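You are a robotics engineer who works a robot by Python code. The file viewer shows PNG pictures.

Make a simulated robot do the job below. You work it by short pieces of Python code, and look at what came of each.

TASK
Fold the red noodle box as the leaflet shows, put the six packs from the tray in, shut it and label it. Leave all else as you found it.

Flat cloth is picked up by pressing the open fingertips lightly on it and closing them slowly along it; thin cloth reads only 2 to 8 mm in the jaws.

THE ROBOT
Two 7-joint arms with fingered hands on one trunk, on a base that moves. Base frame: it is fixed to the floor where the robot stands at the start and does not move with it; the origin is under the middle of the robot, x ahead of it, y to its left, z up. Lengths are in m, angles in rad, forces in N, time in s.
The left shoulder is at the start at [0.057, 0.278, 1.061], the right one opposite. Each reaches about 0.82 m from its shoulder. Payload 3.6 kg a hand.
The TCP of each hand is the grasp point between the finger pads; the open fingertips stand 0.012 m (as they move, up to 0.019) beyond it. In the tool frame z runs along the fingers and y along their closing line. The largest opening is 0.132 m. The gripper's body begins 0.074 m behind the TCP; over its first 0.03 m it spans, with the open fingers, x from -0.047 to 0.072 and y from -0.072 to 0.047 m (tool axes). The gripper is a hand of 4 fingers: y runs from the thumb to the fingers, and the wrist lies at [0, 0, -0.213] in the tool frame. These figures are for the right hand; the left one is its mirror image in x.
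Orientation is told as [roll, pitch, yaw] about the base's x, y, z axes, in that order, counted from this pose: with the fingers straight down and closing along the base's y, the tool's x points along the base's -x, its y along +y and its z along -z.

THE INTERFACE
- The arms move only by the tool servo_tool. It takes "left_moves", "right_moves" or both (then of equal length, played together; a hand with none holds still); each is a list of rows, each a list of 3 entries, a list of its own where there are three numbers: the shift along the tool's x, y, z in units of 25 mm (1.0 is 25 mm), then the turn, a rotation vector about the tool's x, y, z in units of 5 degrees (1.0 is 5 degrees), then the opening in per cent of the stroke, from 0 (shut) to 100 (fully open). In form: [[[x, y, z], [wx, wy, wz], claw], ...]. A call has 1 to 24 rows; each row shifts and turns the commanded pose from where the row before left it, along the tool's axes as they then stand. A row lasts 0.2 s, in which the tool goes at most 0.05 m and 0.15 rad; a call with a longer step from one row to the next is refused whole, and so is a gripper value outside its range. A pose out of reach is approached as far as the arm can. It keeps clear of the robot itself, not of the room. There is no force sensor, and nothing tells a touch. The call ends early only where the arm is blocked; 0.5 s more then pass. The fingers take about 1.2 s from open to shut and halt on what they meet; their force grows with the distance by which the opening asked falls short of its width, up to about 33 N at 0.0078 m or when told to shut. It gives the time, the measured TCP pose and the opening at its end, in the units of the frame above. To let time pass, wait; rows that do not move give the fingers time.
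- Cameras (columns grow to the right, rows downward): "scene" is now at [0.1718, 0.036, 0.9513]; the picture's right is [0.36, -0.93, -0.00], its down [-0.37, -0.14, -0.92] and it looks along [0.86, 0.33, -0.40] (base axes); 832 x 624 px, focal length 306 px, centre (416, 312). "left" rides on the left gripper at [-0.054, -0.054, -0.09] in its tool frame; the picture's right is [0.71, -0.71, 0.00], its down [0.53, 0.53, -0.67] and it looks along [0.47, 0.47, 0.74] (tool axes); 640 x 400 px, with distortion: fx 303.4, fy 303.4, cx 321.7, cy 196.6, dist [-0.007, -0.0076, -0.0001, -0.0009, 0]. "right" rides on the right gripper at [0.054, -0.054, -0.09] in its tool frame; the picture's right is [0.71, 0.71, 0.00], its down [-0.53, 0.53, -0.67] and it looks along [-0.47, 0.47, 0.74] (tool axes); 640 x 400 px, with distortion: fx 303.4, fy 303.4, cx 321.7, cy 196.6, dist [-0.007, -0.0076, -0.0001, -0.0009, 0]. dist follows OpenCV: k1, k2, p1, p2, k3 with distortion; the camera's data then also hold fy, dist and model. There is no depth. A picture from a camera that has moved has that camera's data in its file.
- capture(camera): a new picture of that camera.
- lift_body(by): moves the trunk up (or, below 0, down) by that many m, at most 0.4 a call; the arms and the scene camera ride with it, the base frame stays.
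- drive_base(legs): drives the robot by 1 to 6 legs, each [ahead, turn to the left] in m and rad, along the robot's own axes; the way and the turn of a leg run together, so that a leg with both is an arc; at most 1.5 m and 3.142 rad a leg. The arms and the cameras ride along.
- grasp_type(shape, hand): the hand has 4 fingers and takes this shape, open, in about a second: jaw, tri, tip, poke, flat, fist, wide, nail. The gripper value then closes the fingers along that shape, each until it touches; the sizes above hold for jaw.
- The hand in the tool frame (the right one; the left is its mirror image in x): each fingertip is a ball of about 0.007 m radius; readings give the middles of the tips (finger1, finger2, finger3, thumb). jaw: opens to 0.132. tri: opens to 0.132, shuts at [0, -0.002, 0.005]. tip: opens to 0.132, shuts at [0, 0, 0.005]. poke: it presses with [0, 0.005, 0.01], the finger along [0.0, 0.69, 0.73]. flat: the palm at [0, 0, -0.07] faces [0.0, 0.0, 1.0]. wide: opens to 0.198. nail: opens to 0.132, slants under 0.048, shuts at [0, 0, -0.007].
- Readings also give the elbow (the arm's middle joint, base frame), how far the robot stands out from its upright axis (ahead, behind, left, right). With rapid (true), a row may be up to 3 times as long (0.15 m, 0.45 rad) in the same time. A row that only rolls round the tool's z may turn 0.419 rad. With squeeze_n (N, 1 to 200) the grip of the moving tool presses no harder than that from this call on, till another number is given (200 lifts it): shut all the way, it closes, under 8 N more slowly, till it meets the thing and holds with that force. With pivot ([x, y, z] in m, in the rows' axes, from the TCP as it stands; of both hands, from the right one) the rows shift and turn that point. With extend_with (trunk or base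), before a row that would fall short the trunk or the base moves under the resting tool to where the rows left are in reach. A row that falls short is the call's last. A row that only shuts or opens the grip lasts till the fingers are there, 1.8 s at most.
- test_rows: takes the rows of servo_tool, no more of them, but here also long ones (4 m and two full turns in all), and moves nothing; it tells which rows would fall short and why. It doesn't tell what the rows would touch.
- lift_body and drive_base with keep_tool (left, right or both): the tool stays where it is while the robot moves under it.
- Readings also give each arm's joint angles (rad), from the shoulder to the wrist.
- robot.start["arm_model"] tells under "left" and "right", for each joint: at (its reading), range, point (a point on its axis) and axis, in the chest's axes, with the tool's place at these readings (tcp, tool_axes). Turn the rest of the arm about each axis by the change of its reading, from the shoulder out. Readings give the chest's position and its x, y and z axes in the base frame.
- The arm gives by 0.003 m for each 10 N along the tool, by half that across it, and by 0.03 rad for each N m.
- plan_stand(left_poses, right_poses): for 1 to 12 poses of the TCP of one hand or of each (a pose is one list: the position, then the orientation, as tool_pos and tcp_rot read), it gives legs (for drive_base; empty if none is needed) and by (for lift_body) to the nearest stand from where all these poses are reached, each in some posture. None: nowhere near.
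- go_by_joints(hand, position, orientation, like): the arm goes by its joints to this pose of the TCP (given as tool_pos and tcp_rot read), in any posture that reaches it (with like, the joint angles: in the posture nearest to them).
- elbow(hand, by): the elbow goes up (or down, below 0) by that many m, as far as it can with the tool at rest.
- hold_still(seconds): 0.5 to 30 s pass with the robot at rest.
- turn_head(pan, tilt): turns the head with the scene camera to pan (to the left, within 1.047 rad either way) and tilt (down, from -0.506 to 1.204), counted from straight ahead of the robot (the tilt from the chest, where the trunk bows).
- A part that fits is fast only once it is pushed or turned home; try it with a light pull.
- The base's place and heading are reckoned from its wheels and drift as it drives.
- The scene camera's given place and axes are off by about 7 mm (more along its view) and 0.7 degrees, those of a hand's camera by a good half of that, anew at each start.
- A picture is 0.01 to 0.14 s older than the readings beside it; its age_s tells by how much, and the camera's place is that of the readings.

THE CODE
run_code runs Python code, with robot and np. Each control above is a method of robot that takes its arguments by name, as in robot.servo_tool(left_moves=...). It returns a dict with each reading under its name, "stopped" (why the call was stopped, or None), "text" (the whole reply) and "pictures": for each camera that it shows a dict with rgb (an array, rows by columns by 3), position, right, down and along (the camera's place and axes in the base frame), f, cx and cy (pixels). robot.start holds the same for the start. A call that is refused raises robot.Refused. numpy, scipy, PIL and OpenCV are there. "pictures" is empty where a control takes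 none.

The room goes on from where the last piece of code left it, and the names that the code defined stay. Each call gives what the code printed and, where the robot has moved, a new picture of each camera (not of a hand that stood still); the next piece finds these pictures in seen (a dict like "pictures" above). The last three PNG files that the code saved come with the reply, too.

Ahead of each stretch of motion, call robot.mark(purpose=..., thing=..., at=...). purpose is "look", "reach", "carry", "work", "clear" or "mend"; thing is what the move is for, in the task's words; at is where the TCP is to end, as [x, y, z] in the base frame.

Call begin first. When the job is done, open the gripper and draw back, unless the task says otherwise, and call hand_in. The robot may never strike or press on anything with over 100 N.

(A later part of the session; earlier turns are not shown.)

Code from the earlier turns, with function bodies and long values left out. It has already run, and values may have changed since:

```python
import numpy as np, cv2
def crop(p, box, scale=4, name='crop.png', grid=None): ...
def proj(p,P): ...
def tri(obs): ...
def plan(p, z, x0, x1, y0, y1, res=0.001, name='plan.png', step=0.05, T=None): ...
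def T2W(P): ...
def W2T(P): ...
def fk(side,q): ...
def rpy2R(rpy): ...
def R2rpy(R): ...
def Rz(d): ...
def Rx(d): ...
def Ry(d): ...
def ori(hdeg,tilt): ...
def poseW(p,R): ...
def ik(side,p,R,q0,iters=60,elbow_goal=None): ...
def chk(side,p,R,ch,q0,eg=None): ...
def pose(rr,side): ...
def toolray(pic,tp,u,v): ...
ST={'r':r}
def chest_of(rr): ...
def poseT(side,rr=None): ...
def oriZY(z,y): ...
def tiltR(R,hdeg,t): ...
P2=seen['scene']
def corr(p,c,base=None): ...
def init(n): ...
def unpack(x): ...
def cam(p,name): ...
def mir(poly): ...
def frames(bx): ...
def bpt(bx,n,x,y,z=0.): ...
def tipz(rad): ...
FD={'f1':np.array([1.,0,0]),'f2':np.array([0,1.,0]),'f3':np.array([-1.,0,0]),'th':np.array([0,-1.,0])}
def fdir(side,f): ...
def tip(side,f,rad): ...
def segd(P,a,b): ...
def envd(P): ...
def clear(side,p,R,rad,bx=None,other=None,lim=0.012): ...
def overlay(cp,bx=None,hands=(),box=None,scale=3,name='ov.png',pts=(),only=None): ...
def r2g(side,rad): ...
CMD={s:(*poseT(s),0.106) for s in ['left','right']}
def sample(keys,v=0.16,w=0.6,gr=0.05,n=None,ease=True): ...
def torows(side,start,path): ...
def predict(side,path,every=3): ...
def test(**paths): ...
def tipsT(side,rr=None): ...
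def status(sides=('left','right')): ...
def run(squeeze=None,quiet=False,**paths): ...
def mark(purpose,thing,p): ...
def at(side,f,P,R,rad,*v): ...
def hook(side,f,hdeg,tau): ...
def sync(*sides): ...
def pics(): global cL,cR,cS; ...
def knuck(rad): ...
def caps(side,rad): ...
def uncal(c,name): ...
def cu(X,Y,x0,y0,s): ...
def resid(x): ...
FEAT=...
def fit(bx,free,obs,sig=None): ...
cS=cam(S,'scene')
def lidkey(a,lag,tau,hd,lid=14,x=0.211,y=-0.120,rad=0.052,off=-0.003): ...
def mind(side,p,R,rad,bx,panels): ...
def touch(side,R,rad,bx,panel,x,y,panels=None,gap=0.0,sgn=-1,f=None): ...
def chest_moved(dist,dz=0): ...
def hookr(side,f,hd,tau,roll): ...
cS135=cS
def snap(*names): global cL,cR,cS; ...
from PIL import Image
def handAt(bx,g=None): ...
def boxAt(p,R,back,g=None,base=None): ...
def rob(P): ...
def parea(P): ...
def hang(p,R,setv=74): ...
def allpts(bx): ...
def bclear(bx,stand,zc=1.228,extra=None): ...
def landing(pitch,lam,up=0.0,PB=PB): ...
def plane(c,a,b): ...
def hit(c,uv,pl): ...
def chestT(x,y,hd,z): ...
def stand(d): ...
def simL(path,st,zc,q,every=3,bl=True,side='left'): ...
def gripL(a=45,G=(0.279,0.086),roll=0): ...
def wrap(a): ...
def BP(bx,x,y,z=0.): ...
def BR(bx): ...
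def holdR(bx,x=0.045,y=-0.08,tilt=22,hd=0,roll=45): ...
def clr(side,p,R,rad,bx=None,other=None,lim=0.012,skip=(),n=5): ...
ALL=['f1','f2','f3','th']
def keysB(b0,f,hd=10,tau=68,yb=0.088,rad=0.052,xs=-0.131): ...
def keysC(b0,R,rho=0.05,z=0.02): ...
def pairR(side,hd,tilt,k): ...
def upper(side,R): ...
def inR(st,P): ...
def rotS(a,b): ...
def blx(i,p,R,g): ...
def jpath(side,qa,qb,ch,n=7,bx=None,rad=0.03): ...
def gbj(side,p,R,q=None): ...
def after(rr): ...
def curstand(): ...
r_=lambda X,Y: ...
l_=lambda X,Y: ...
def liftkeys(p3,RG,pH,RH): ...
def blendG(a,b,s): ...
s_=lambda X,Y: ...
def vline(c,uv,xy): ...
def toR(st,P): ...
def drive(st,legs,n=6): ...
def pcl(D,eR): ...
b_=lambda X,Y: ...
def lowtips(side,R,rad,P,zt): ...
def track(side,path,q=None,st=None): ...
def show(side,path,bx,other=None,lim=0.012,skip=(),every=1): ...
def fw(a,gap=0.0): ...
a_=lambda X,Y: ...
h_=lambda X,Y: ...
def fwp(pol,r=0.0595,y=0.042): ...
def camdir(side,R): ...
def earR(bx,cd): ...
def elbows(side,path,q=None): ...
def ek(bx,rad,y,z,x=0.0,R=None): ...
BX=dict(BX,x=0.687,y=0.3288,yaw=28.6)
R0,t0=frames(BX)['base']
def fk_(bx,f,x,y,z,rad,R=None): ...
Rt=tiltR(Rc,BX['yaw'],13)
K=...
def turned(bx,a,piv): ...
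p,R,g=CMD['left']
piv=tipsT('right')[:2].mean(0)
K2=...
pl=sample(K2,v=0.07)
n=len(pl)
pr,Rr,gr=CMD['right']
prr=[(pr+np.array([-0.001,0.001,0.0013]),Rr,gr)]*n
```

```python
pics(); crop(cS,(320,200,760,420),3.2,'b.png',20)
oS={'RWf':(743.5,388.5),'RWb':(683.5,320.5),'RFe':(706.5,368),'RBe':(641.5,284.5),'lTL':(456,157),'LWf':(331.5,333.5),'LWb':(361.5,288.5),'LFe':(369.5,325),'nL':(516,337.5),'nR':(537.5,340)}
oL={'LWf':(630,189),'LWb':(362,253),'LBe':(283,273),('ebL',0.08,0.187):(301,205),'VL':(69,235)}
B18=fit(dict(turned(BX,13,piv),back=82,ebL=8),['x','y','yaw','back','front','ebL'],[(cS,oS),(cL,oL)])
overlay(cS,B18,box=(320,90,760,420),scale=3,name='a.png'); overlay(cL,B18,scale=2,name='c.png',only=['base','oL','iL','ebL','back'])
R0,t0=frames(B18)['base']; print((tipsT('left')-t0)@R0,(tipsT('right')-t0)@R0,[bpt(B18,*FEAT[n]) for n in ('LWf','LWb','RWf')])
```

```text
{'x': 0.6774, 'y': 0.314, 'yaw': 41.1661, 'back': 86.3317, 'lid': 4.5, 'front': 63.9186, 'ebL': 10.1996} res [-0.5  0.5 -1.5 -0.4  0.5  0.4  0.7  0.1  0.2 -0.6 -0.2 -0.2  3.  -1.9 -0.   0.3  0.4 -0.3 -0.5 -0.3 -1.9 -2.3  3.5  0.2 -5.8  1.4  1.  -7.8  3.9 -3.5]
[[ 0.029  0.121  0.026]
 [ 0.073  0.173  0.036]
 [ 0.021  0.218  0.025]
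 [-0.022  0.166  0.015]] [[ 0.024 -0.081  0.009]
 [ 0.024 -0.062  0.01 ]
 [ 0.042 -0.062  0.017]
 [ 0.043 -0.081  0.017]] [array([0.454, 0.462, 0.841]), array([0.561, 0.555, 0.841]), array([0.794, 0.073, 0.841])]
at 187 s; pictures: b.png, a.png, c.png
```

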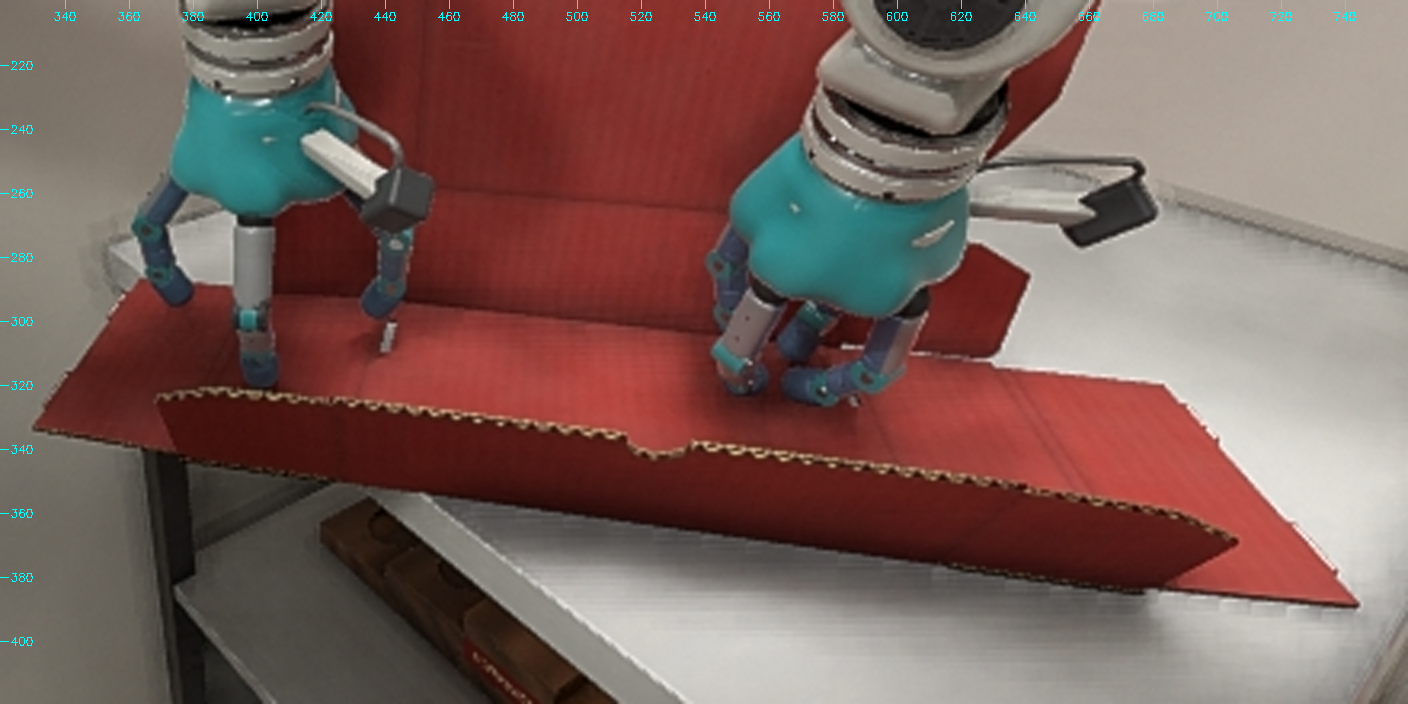

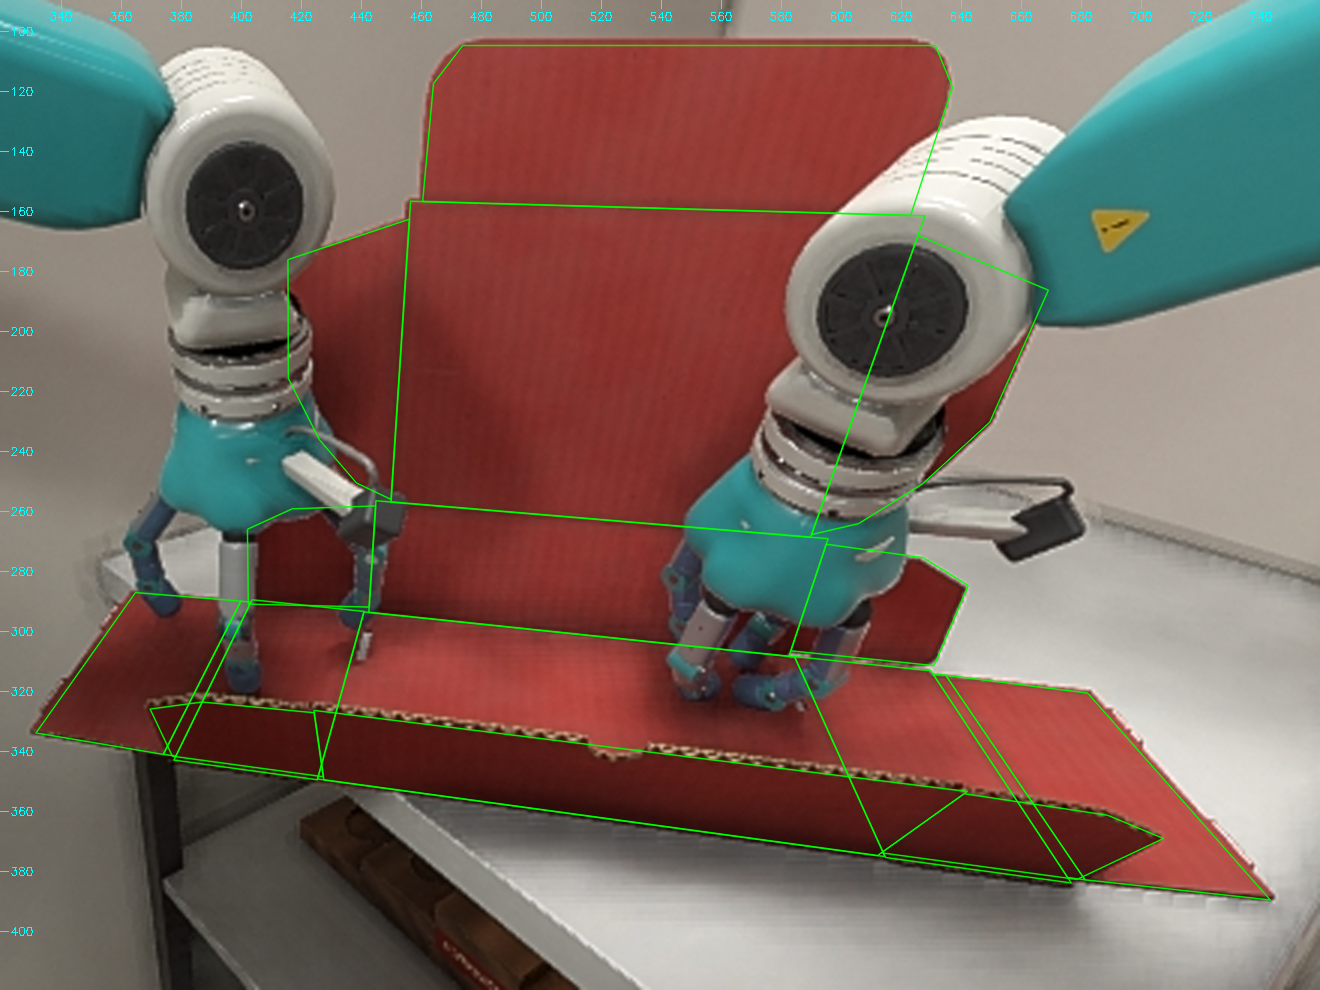

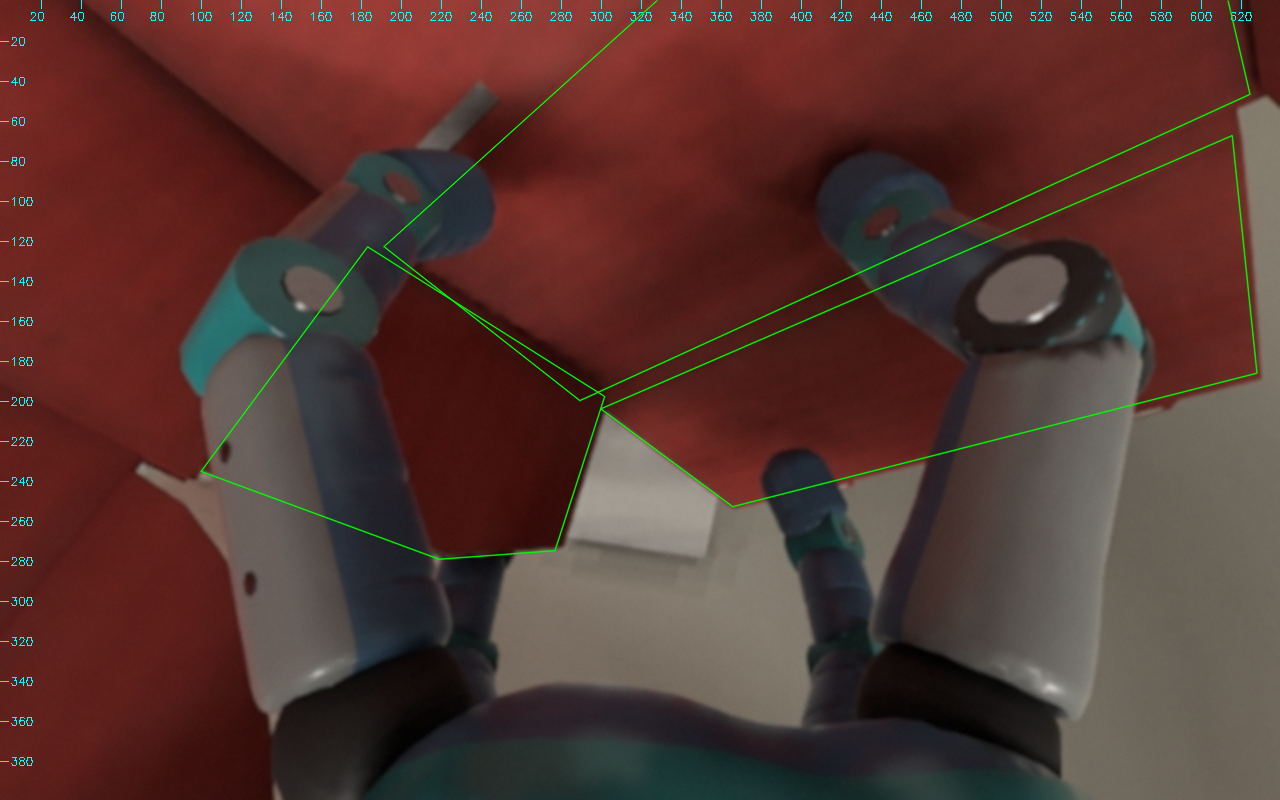

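```python
import inspect
print(B18)
status()
snap('scene','left','right')
```

```text
{'x': 0.6774, 'y': 0.314, 'yaw': 41.1661, 'back': 86.3317, 'lid': 4.5, 'front': 63.9186, 'ebL': 10.1996}
left p [0.584 0.457 0.872] dev mm [ 0.3  0.9 -0.1] rot dev deg [ 0.05 -0.12  0.42] open 0.0856 elbow [0.282 0.495 1.166] q [ 1.2   0.65 -1.4   1.35  1.17 -1.2   1.24]
right p [0.748 0.281 0.86 ] dev mm [-0.3  0.1  0.9] rot dev deg [-0.01  0.16  0.12] open 0.0141 elbow [ 0.646 -0.016  1.205] q [ 1.5   0.23 -1.9   0.92 -1.59  0.8   1.78]
at 187 s; pictures: none, as the robot has not moved
```

```python
overlay(cS,B18,[('left',*CMD['left']),('right',*CMD['right'])],(100,150,600,520),2.4,'a.png')
overlay(cL,B18,[('left',*CMD['left'])],None,1.8,'b.png')
overlay(cR,B18,[('right',*CMD['right'])],None,1.8,'c.png')
print(CMD)
```

```text
{'left': (array([0.584, 0.456, 0.872]), array([[-0.712,  0.684,  0.16 ],
       [ 0.702,  0.694,  0.158],
       [-0.003,  0.225, -0.974]]), np.float64(0.05)), 'right': (array([0.748, 0.281, 0.859]), array([[-0.038, -0.965,  0.258],
       [-0.97 ,  0.099,  0.224],
       [-0.242, -0.242, -0.94 ]]), np.float64(0.014))}
at 187 s; pictures: a.png, b.png, c.png
```

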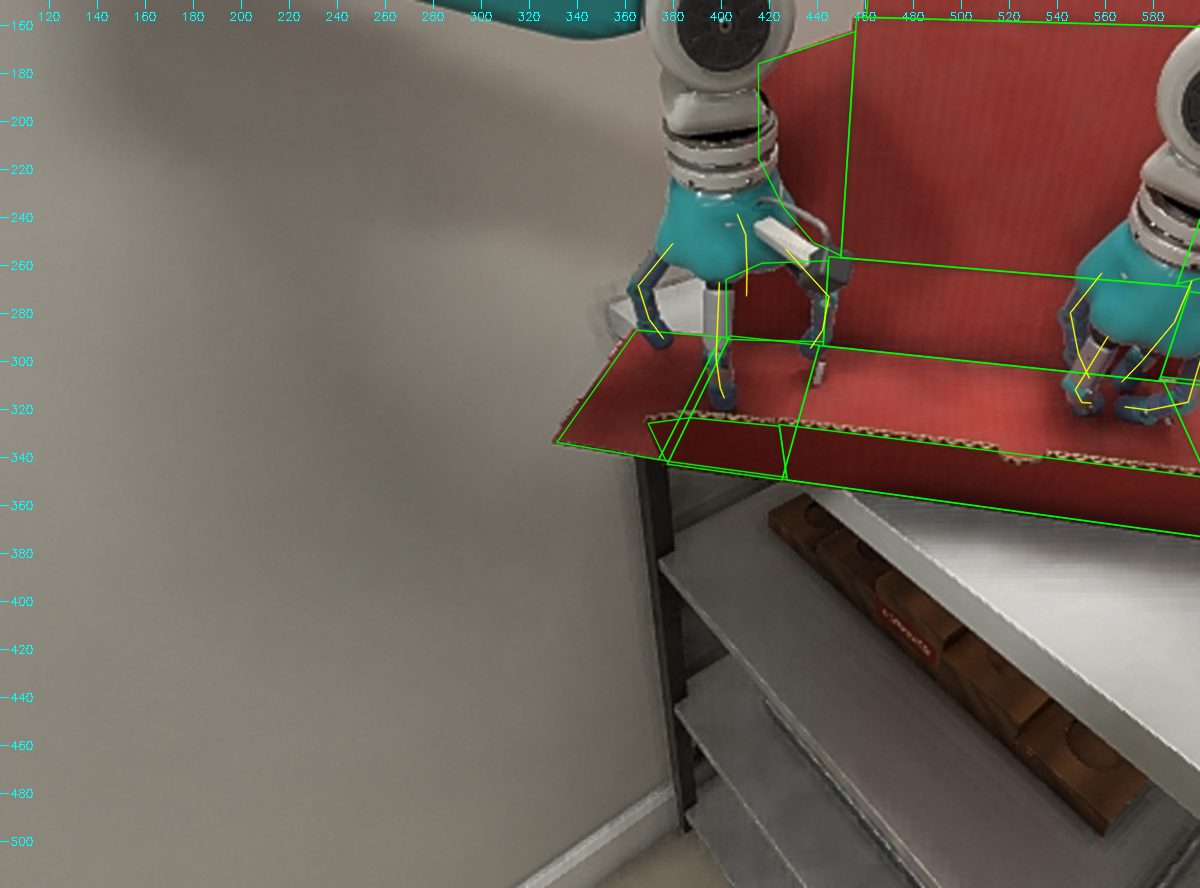

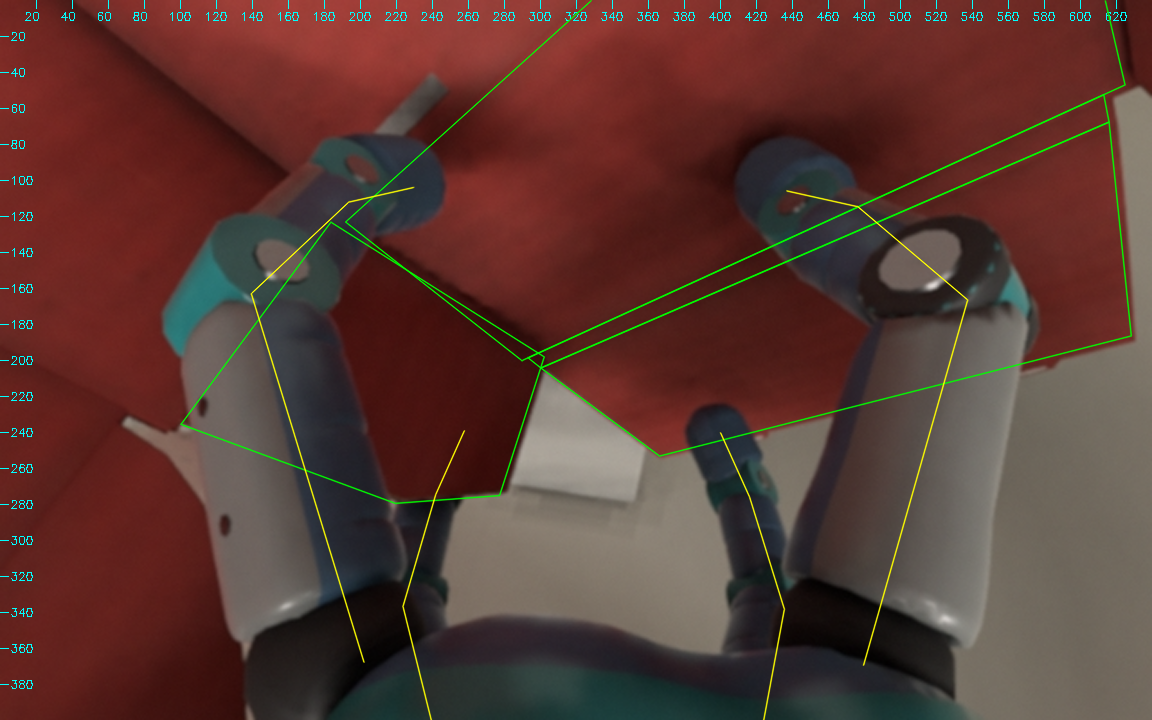

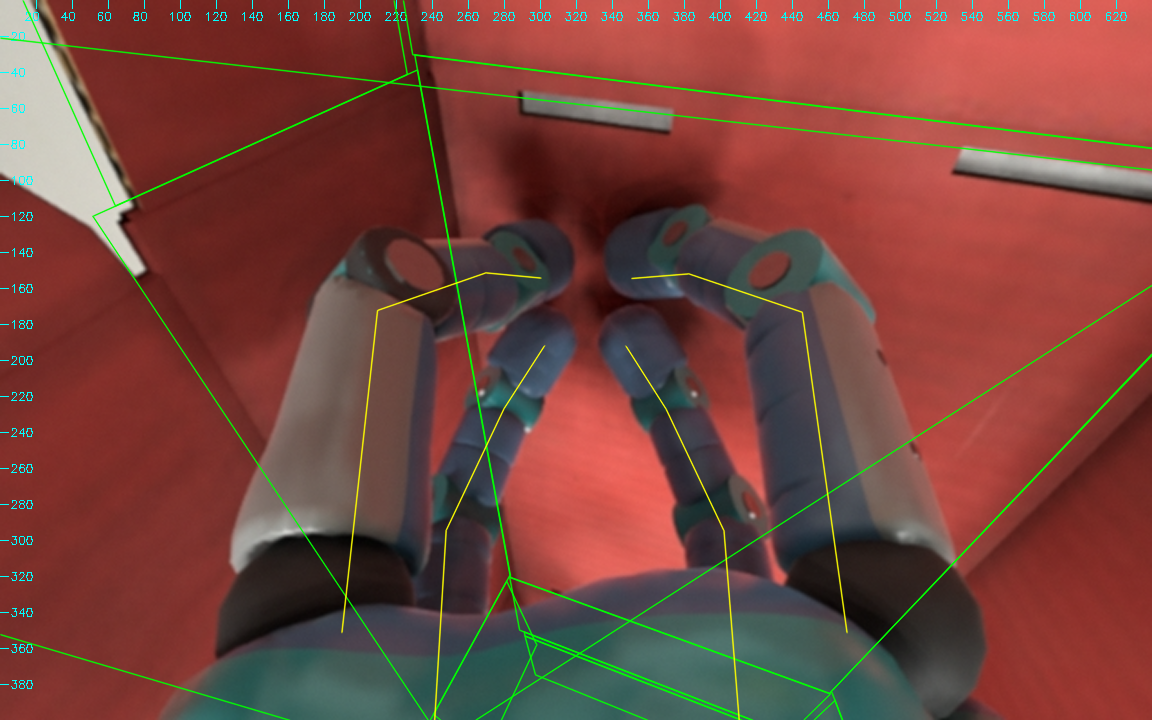

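```python
overlay(cS,B18,[('left',*CMD['left']),('right',*CMD['right'])],None,1.6,'a.png')
Image.fromarray(cv2.resize(cS['rgb'],None,fx=1.6,fy=1.6,interpolation=cv2.INTER_CUBIC)).save('b.png')
print(type(P2), P2.keys() if isinstance(P2,dict) else None)
Image.fromarray(P2['rgb'] if isinstance(P2,dict) and 'rgb' in P2 else cS135['rgb']).save('c.png')
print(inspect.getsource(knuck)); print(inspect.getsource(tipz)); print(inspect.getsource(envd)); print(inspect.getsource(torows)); print(FD)
for r in (0.007,0.014,0.02,0.03,0.04,0.05,0.06,0.07,0.08,0.1): print(r,tipz(r),knuck(r))
```

```text
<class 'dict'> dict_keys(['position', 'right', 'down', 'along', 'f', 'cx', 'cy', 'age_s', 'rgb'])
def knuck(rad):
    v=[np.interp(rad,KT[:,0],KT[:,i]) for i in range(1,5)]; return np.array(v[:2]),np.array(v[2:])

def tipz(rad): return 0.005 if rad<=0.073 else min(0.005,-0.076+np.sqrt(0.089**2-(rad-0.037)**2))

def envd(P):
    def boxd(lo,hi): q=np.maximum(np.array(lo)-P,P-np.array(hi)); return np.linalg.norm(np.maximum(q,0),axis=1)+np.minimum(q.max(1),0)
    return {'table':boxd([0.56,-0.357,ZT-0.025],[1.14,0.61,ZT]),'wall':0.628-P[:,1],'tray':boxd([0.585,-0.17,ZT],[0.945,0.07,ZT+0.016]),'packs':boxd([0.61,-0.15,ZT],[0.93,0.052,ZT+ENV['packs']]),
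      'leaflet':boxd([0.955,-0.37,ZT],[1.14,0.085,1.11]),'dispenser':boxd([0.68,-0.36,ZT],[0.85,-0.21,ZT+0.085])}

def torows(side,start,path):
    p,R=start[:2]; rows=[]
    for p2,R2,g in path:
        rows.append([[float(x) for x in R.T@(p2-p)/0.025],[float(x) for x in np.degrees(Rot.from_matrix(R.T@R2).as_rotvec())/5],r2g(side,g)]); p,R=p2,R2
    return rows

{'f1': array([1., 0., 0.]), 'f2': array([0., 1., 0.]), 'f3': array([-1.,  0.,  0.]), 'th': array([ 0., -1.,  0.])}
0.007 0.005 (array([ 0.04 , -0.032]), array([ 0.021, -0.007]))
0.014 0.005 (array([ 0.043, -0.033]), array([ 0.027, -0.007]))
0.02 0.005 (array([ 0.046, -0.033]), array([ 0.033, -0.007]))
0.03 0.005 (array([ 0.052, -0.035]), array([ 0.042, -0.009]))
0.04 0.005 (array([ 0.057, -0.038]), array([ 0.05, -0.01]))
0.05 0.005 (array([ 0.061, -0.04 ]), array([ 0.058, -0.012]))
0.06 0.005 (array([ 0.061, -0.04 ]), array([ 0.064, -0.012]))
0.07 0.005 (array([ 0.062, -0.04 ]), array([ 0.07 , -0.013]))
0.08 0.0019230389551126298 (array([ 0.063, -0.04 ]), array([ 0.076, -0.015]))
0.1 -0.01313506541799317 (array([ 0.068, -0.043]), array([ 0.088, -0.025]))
at 187 s; pictures: a.png, b.png, c.png
```

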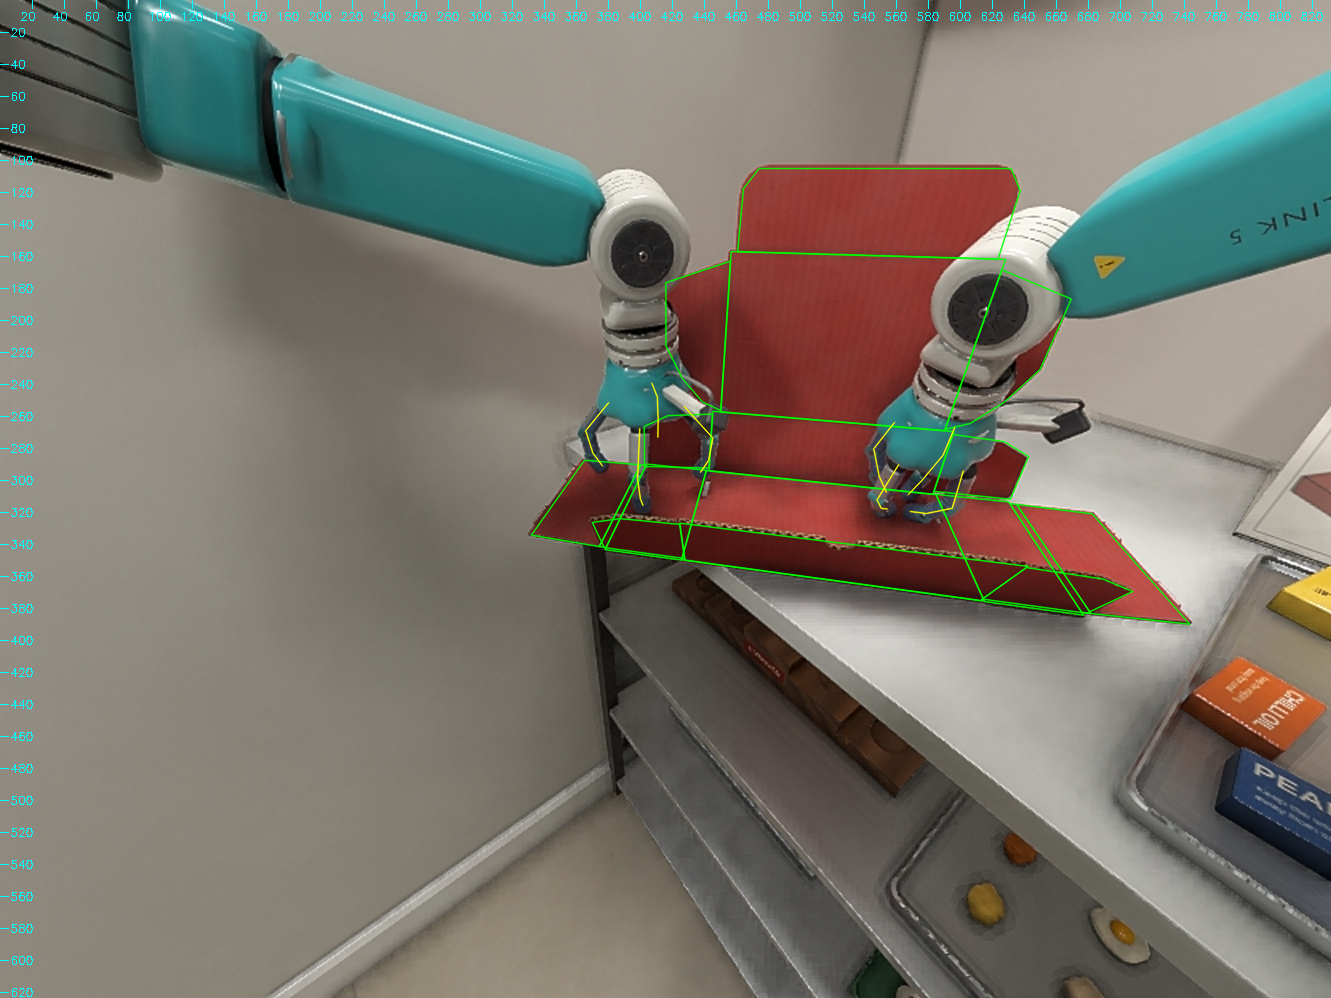

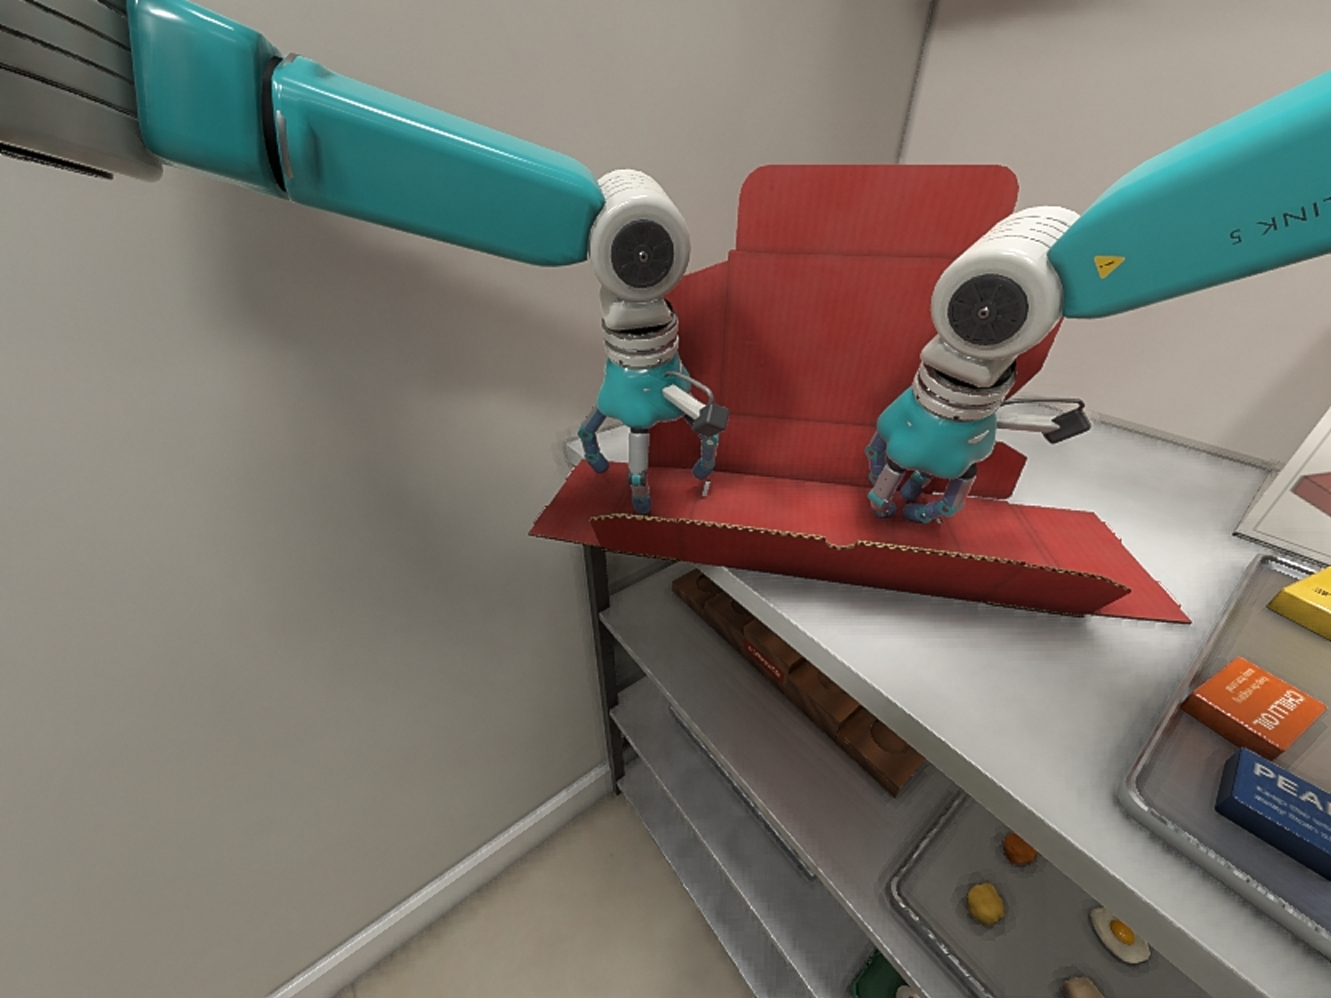

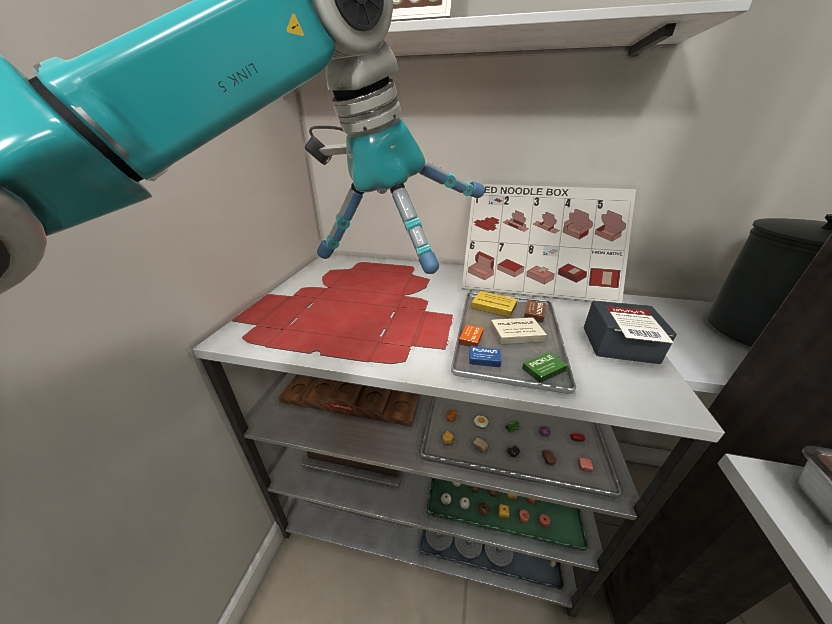

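```python
B=dict(B18)
def inB(bx,P): return (np.atleast_2d(P)-BP(bx,0,0,0))@BR(bx)
print('L tips',inB(B,tipsT('left')).round(3)); print('R tips',inB(B,tipsT('right')).round(3))
RL0=CMD['left'][1]; print('L axes in box',(BR(B).T@RL0).round(2)); print('R axes',(BR(B).T@CMD['right'][1]).round(2))
def hb(bx,rot,tilt,th=None):
    "left hand, fingers down, f2 toward box heading rot, tool z leaning by tilt toward box heading th"
    return tiltR(ori(bx['yaw']+rot,0),bx['yaw']+(rot if th is None else th),tilt)
print((BR(B).T@hb(B,4,13)).round(2))
def earpt(bx,ear,th,r,z,off=0.0085):
    "centre of a fingertip on the outer face of the ear, for an upright wall"
    sx=1 if ear[1]=='b' else -1; sy=1 if ear[2]=='L' else -1; t=np.radians(th)
    return BP(bx,sx*(0.078-r*np.sin(t)+off*np.cos(t)),sy*(0.1158+r*np.cos(t)+off*np.sin(t)),z)
spec=[(35,.054,.034,4,13),(60,.050,.031,6,11),(90,.048,.027,10,9),(115,.048,.025,14,8),(138,.049,.025,17,8)]
kL=[CMD['left']]+[at('left','f2',earpt(B,'ebL',th,r,z),hb(B,rot,tl),0.05) for th,r,z,rot,tl in spec]
RR=CMD['right'][1]
hold=lowtips('right',RR,0.014,BP(B,0.022,-0.05,0),0.8505-0.010)
print(hold[0],CMD['right'][0],inB(B,np.array([hold[0]+RR@tip('right',f,.014) for f in ALL])).round(3))
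print('right',clr('right',hold[0]+[0,0,.01],RR,.014,dict(B,back=95),lim=0.03))
for k,s in zip(kL[1:],spec):
    print(s[0],inB(B,np.array([k[0]+k[1]@tip('left',f,.05) for f in ALL])).round(3).tolist(),clr('left',*k,dict(B,ebL=s[0],back=86),('right',hold[0]+[0,0,.01],RR,.014),lim=0.015))
pL=sample(kL,v=0.06); track('left',pL); print(test(left=pL))
```

```text
L tips [[ 0.029  0.121  0.026]
 [ 0.073  0.173  0.036]
 [ 0.021  0.218  0.025]
 [-0.022  0.166  0.015]]
R tips [[ 0.024 -0.081  0.009]
 [ 0.024 -0.062  0.01 ]
 [ 0.042 -0.062  0.017]
 [ 0.043 -0.081  0.017]]
L axes in box [[-0.07  0.97  0.22]
 [ 1.    0.07  0.01]
 [-0.    0.22 -0.97]]
R axes [[-0.67 -0.66  0.34]
 [-0.7   0.71 -0.  ]
 [-0.24 -0.24 -0.94]]
[[-0.07  0.97  0.22]
 [ 1.    0.07  0.02]
 [-0.    0.22 -0.97]]
[0.726 0.29  0.849] [0.748 0.281 0.859] [[ 0.013 -0.06  -0.   ]
 [ 0.013 -0.04  -0.   ]
 [ 0.031 -0.04   0.006]
 [ 0.031 -0.06   0.006]]
right f1t/base:-0 f1t/table:2 f3p/back:23 f3p/lid:24
35 [[0.009, 0.112, 0.023], [0.054, 0.165, 0.034], [0.002, 0.211, 0.023], [-0.043, 0.158, 0.012]] f2t/ebL:-2 tht/oL:2 f1t/base:13 f3t/iL:13 tht/table:14
60 [[-0.005, 0.093, 0.021], [0.039, 0.148, 0.031], [-0.015, 0.193, 0.021], [-0.059, 0.138, 0.012]] f2t/ebL:-2 tht/oL:2 tht/efL:8 f3t/sL:11 f3t/iL:11
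90 [[-0.01, 0.066, 0.019], [0.03, 0.124, 0.027], [-0.027, 0.165, 0.019], [-0.067, 0.107, 0.011]] f2t/ebL:-1 tht/front:1 tht/base:1 tht/table:4 tht/efL:5
115 [[-0.005, 0.043, 0.018], [0.031, 0.103, 0.025], [-0.029, 0.14, 0.018], [-0.065, 0.079, 0.011]] f2t/ebL:-2 tht/base:1 tht/table:3 tht/front:4 f3t/oL:8
138 [[0.006, 0.023, 0.018], [0.039, 0.085, 0.025], [-0.023, 0.118, 0.018], [-0.056, 0.056, 0.011]] f2t/ebL:-3 tht/base:1 tht/table:3 cam-wrist/other:4 f3t/oL:8
left rows 12 elbow y 0.425..0.494 z min 1.15 margin 0.70 (joint 6 row 11) err 0.0002 q end [ 1.25  0.36 -1.37  1.12  1.21 -1.31  1.48] max dq 0.06
every row is in reach
left fingertips at the last pose, as now bent (base frame): [[0.725, 0.18, 0.859], [0.724, 0.249, 0.865], [0.655, 0.249, 0.859], [0.656, 0.18, 0.852]]
at 187 s; pictures: scene
```

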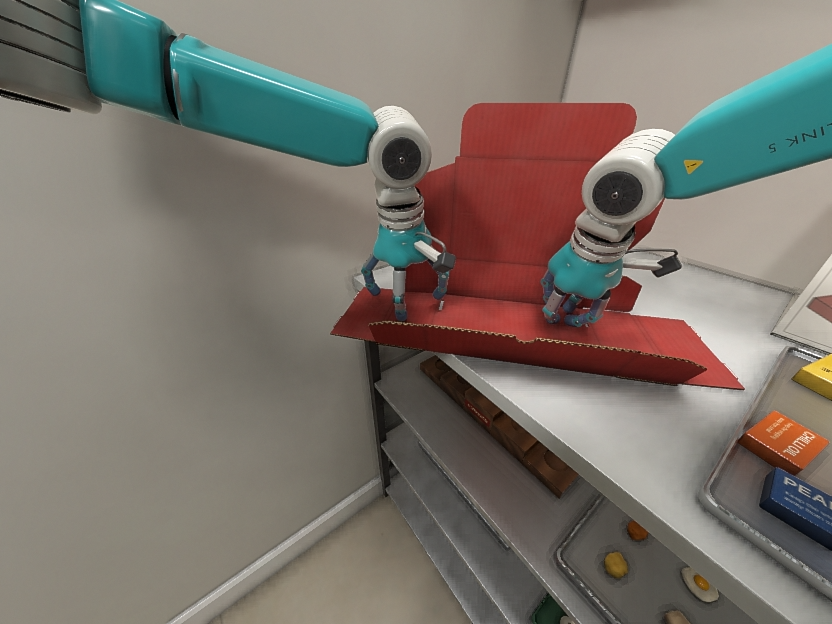

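```python
hold=(CMD['right'][0]-[0,0,0.011],RR,0.014)
mark('work','hold the box blank down while the left back ear is folded in',hold[0])
run(right=sample([CMD['right'],hold],n=3))
spec=[(35,.054,.036,4,13),(60,.050,.033,6,11),(90,.047,.030,10,9),(115,.048,.028,14,8),(138,.049,.028,17,8)]
kL=[CMD['left']]+[at('left','f2',earpt(B,'ebL',th,r,z),hb(B,rot,tl),0.05) for th,r,z,rot,tl in spec]
mark('work','fold the left back ear of the box in',kL[3][0])
run(left=sample(kL[:4],v=0.05)); status(['right'])
```

```text
right p [0.749 0.281 0.857] dev mm [ 0.9 -0.5  9.1] rot dev deg [ 0.21 -0.01 -0.16] open 0.0149 elbow [ 0.643 -0.016  1.201] q [ 1.49  0.22 -1.9   0.91 -1.59  0.79  1.77]
left p [0.588 0.39  0.869] dev mm [1.  1.4 1. ] rot dev deg [ 0.04 -0.03  0.19] open 0.0859 elbow [0.311 0.468 1.16 ] q [ 1.22  0.53 -1.4   1.35  1.2  -1.29  1.42]
right p [0.749 0.281 0.857] dev mm [ 0.3 -0.   9.2] rot dev deg [ 0.33 -0.02  0.02] open 0.0138 elbow [ 0.647 -0.014  1.201] q [ 1.49  0.22 -1.89  0.91 -1.59  0.8   1.77]
at 191 s; pictures: scene, left
```

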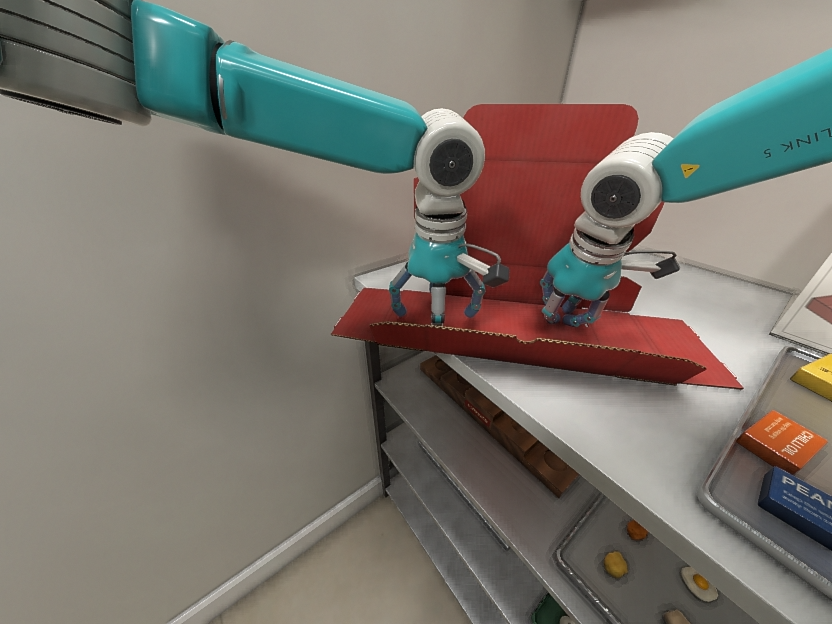

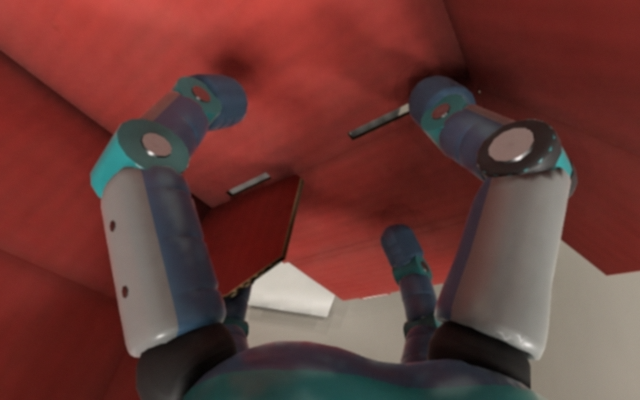

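```python
mark('work','fold the left back ear of the box in',kL[-1][0])
run(left=sample(kL[3:],v=0.05)); status(['right'])
snap()
overlay(cL,dict(B,back=80,ebL=130),[('left',*CMD['left'])],None,1.8,'b.png')
overlay(cS,dict(B,back=80,ebL=130),[],(300,80,780,420),2.4,'a.png')
```

```text
left p [0.625 0.363 0.867] dev mm [ 0.4  1.9 -0.3] rot dev deg [0.14 0.18 0.35] open 0.0855 elbow [0.346 0.424 1.151] q [ 1.25  0.36 -1.36  1.11  1.22 -1.32  1.48]
right p [0.75  0.282 0.858] dev mm [ 1.7  0.2 10.7] rot dev deg [ 0.32 -0.13 -0.13] open 0.014 elbow [ 0.647 -0.014  1.201] q [ 1.49  0.22 -1.89  0.9  -1.59  0.8   1.77]
at 193 s; pictures: scene, left, b.png, a.png
```

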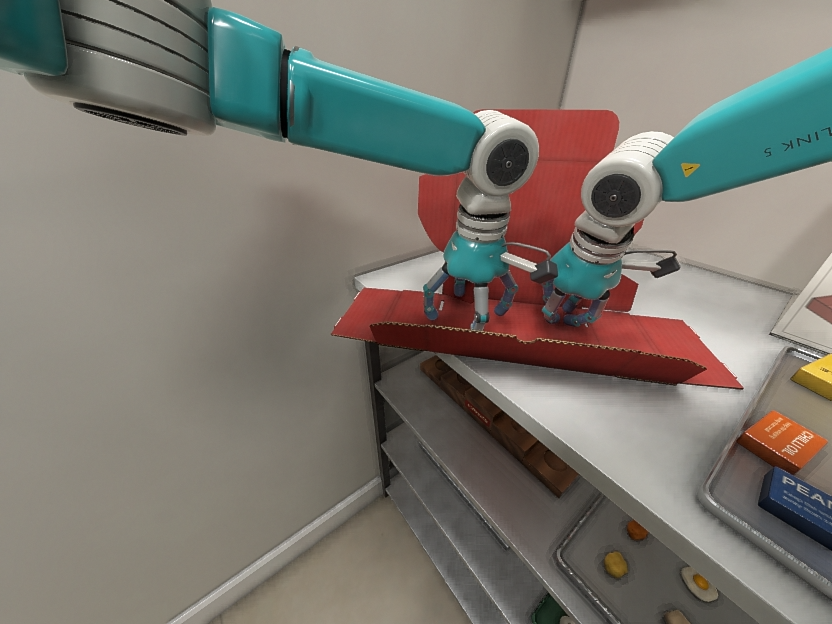

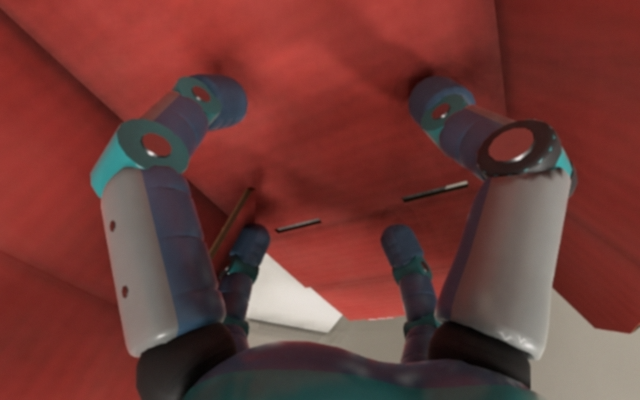

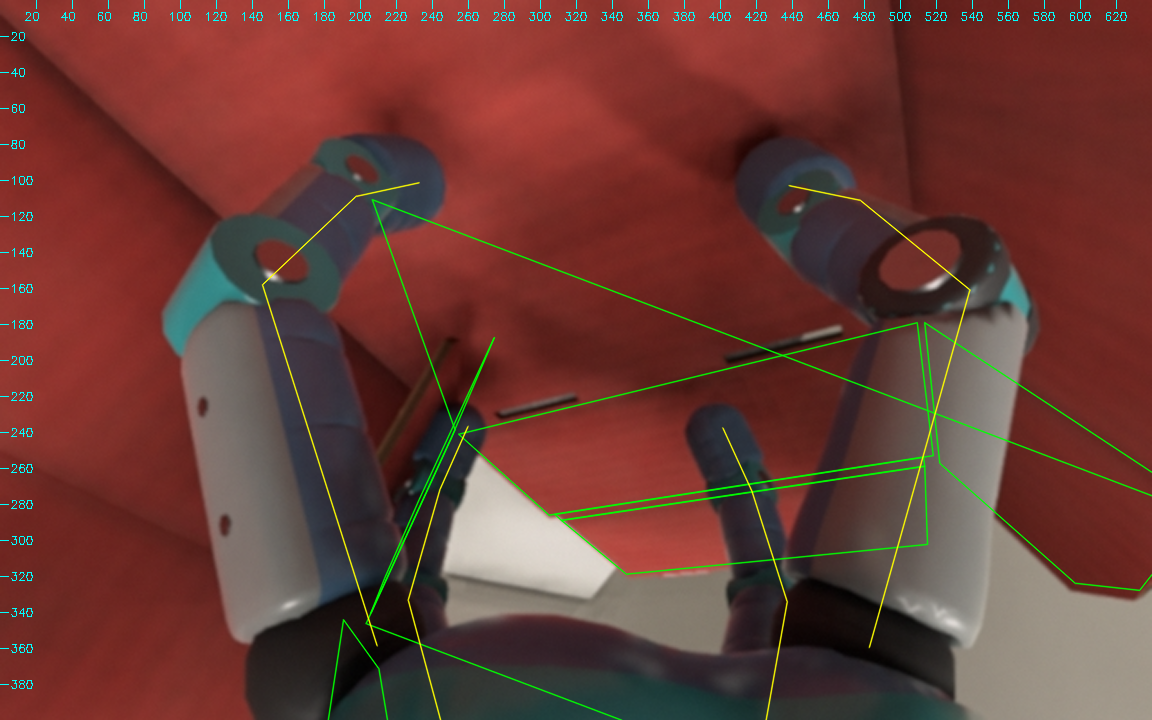

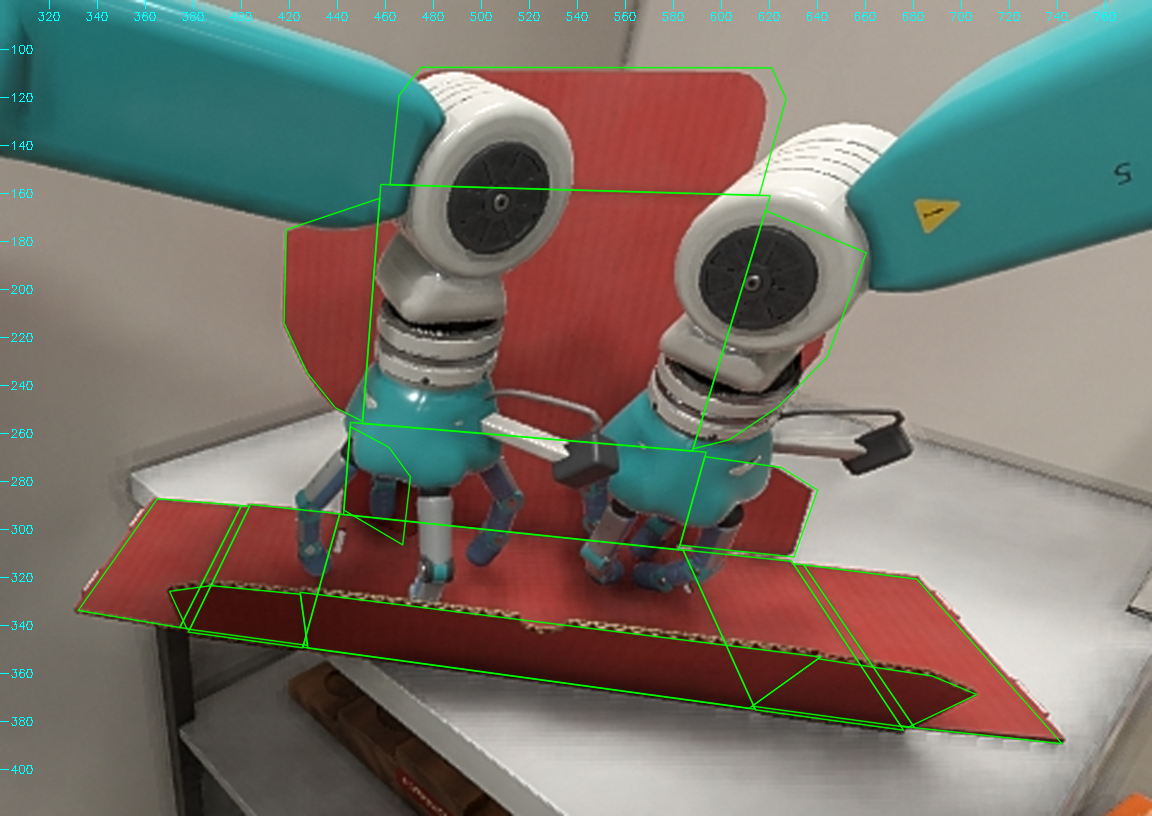

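```python
B19=fit(dict(B,back=76,ebL=135),['back','ebL'],[(cL,{('ebL',0.08,0.187):(251.5,187.5)}),(cS,{'lTR':(616,161)})])
Br=dict(B,back=72,ebL=70)
def lk(bx,f,x,y,z,R,rad=0.05): return at('left',f,BP(bx,x,y,z),R,rad)
kL=[CMD['left'],lk(B,'th',-.063,.105,.016,hb(B,12,8)),lk(B,'th',-.064,.17,.017,hb(B,8,10)),lk(B,'th',-.075,.203,.017,hb(B,6,12)),lk(B,'th',-.103,.203,.017,hb(B,6,13)),lk(B,'th',-.104,.17,.017,hb(B,6,13))]
pL=sample(kL,v=0.1); show('left',pL,Br,('right',*CMD['right']),lim=0.008,skip=('table','base')); track('left',pL); print(test(left=pL))
```

```text
{'x': 0.6774, 'y': 0.314, 'yaw': 41.1661, 'back': 74.6077, 'lid': 4.5, 'front': 63.9186, 'ebL': 136.8322} res [ 0.3 -0.7 -1.5  0.4]
  2 [0.59  0.39  0.869] f2t/ebL:-2 tht/front:8
  3 [0.578 0.404 0.87 ] f2m/ebL:-3 tht/oL:6 tht/efL:7
  4 [0.566 0.419 0.87 ] tht/oL:7 tht/efL:8
  5 [0.554 0.433 0.871] tht/oL:7 tht/efL:7
  6 [0.538 0.444 0.872] tht/efL:4 tht/oL:7 tht/sL:7
  7 [0.522 0.452 0.873] tht/efL:5 tht/iL:7
  11 [0.52  0.408 0.874] tht/efL:7
left rows 12 elbow y 0.432..0.525 z min 1.15 margin 0.69 (joint 6 row 0) err 0.0000 q end [ 1.15  0.77 -1.41  1.72  1.06 -1.28  1.51] max dq 0.10
every row is in reach
left fingertips at the last pose, as now bent (base frame): [[0.626, 0.244, 0.869], [0.638, 0.311, 0.879], [0.571, 0.324, 0.869], [0.559, 0.257, 0.858]]
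at 193 s; pictures: scene
```

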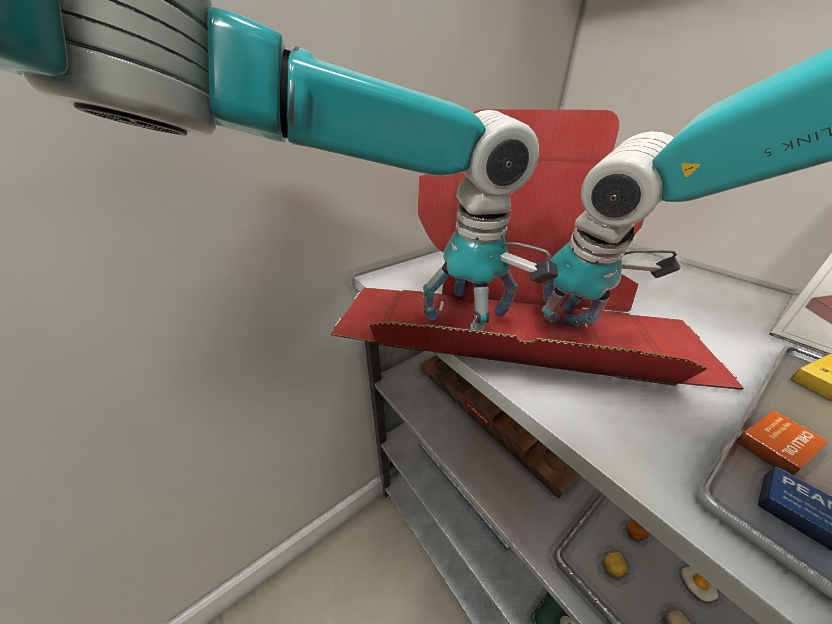

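```python
mark('reach','the left front ear of the box',kL[-1][0])
run(left=pL); status(['right'])
snap()
overlay(cL,Br,[('left',*CMD['left'])],None,1.8,'b.png')
overlay(cS,Br,[],(300,80,780,420),2.4,'a.png')
```

```text
left p [0.521 0.409 0.875] dev mm [1.1 0.7 1. ] rot dev deg [0.   0.08 0.12] open 0.0855 elbow [0.25  0.512 1.17 ] q [ 1.16  0.77 -1.42  1.72  1.07 -1.28  1.52]
right p [0.75  0.282 0.859] dev mm [ 1.9  0.8 11.7] rot dev deg [ 0.5  -0.08  0.  ] open 0.0147 elbow [ 0.647 -0.016  1.202] q [ 1.5   0.22 -1.89  0.91 -1.59  0.8   1.77]
at 196 s; pictures: scene, left, b.png, a.png
```

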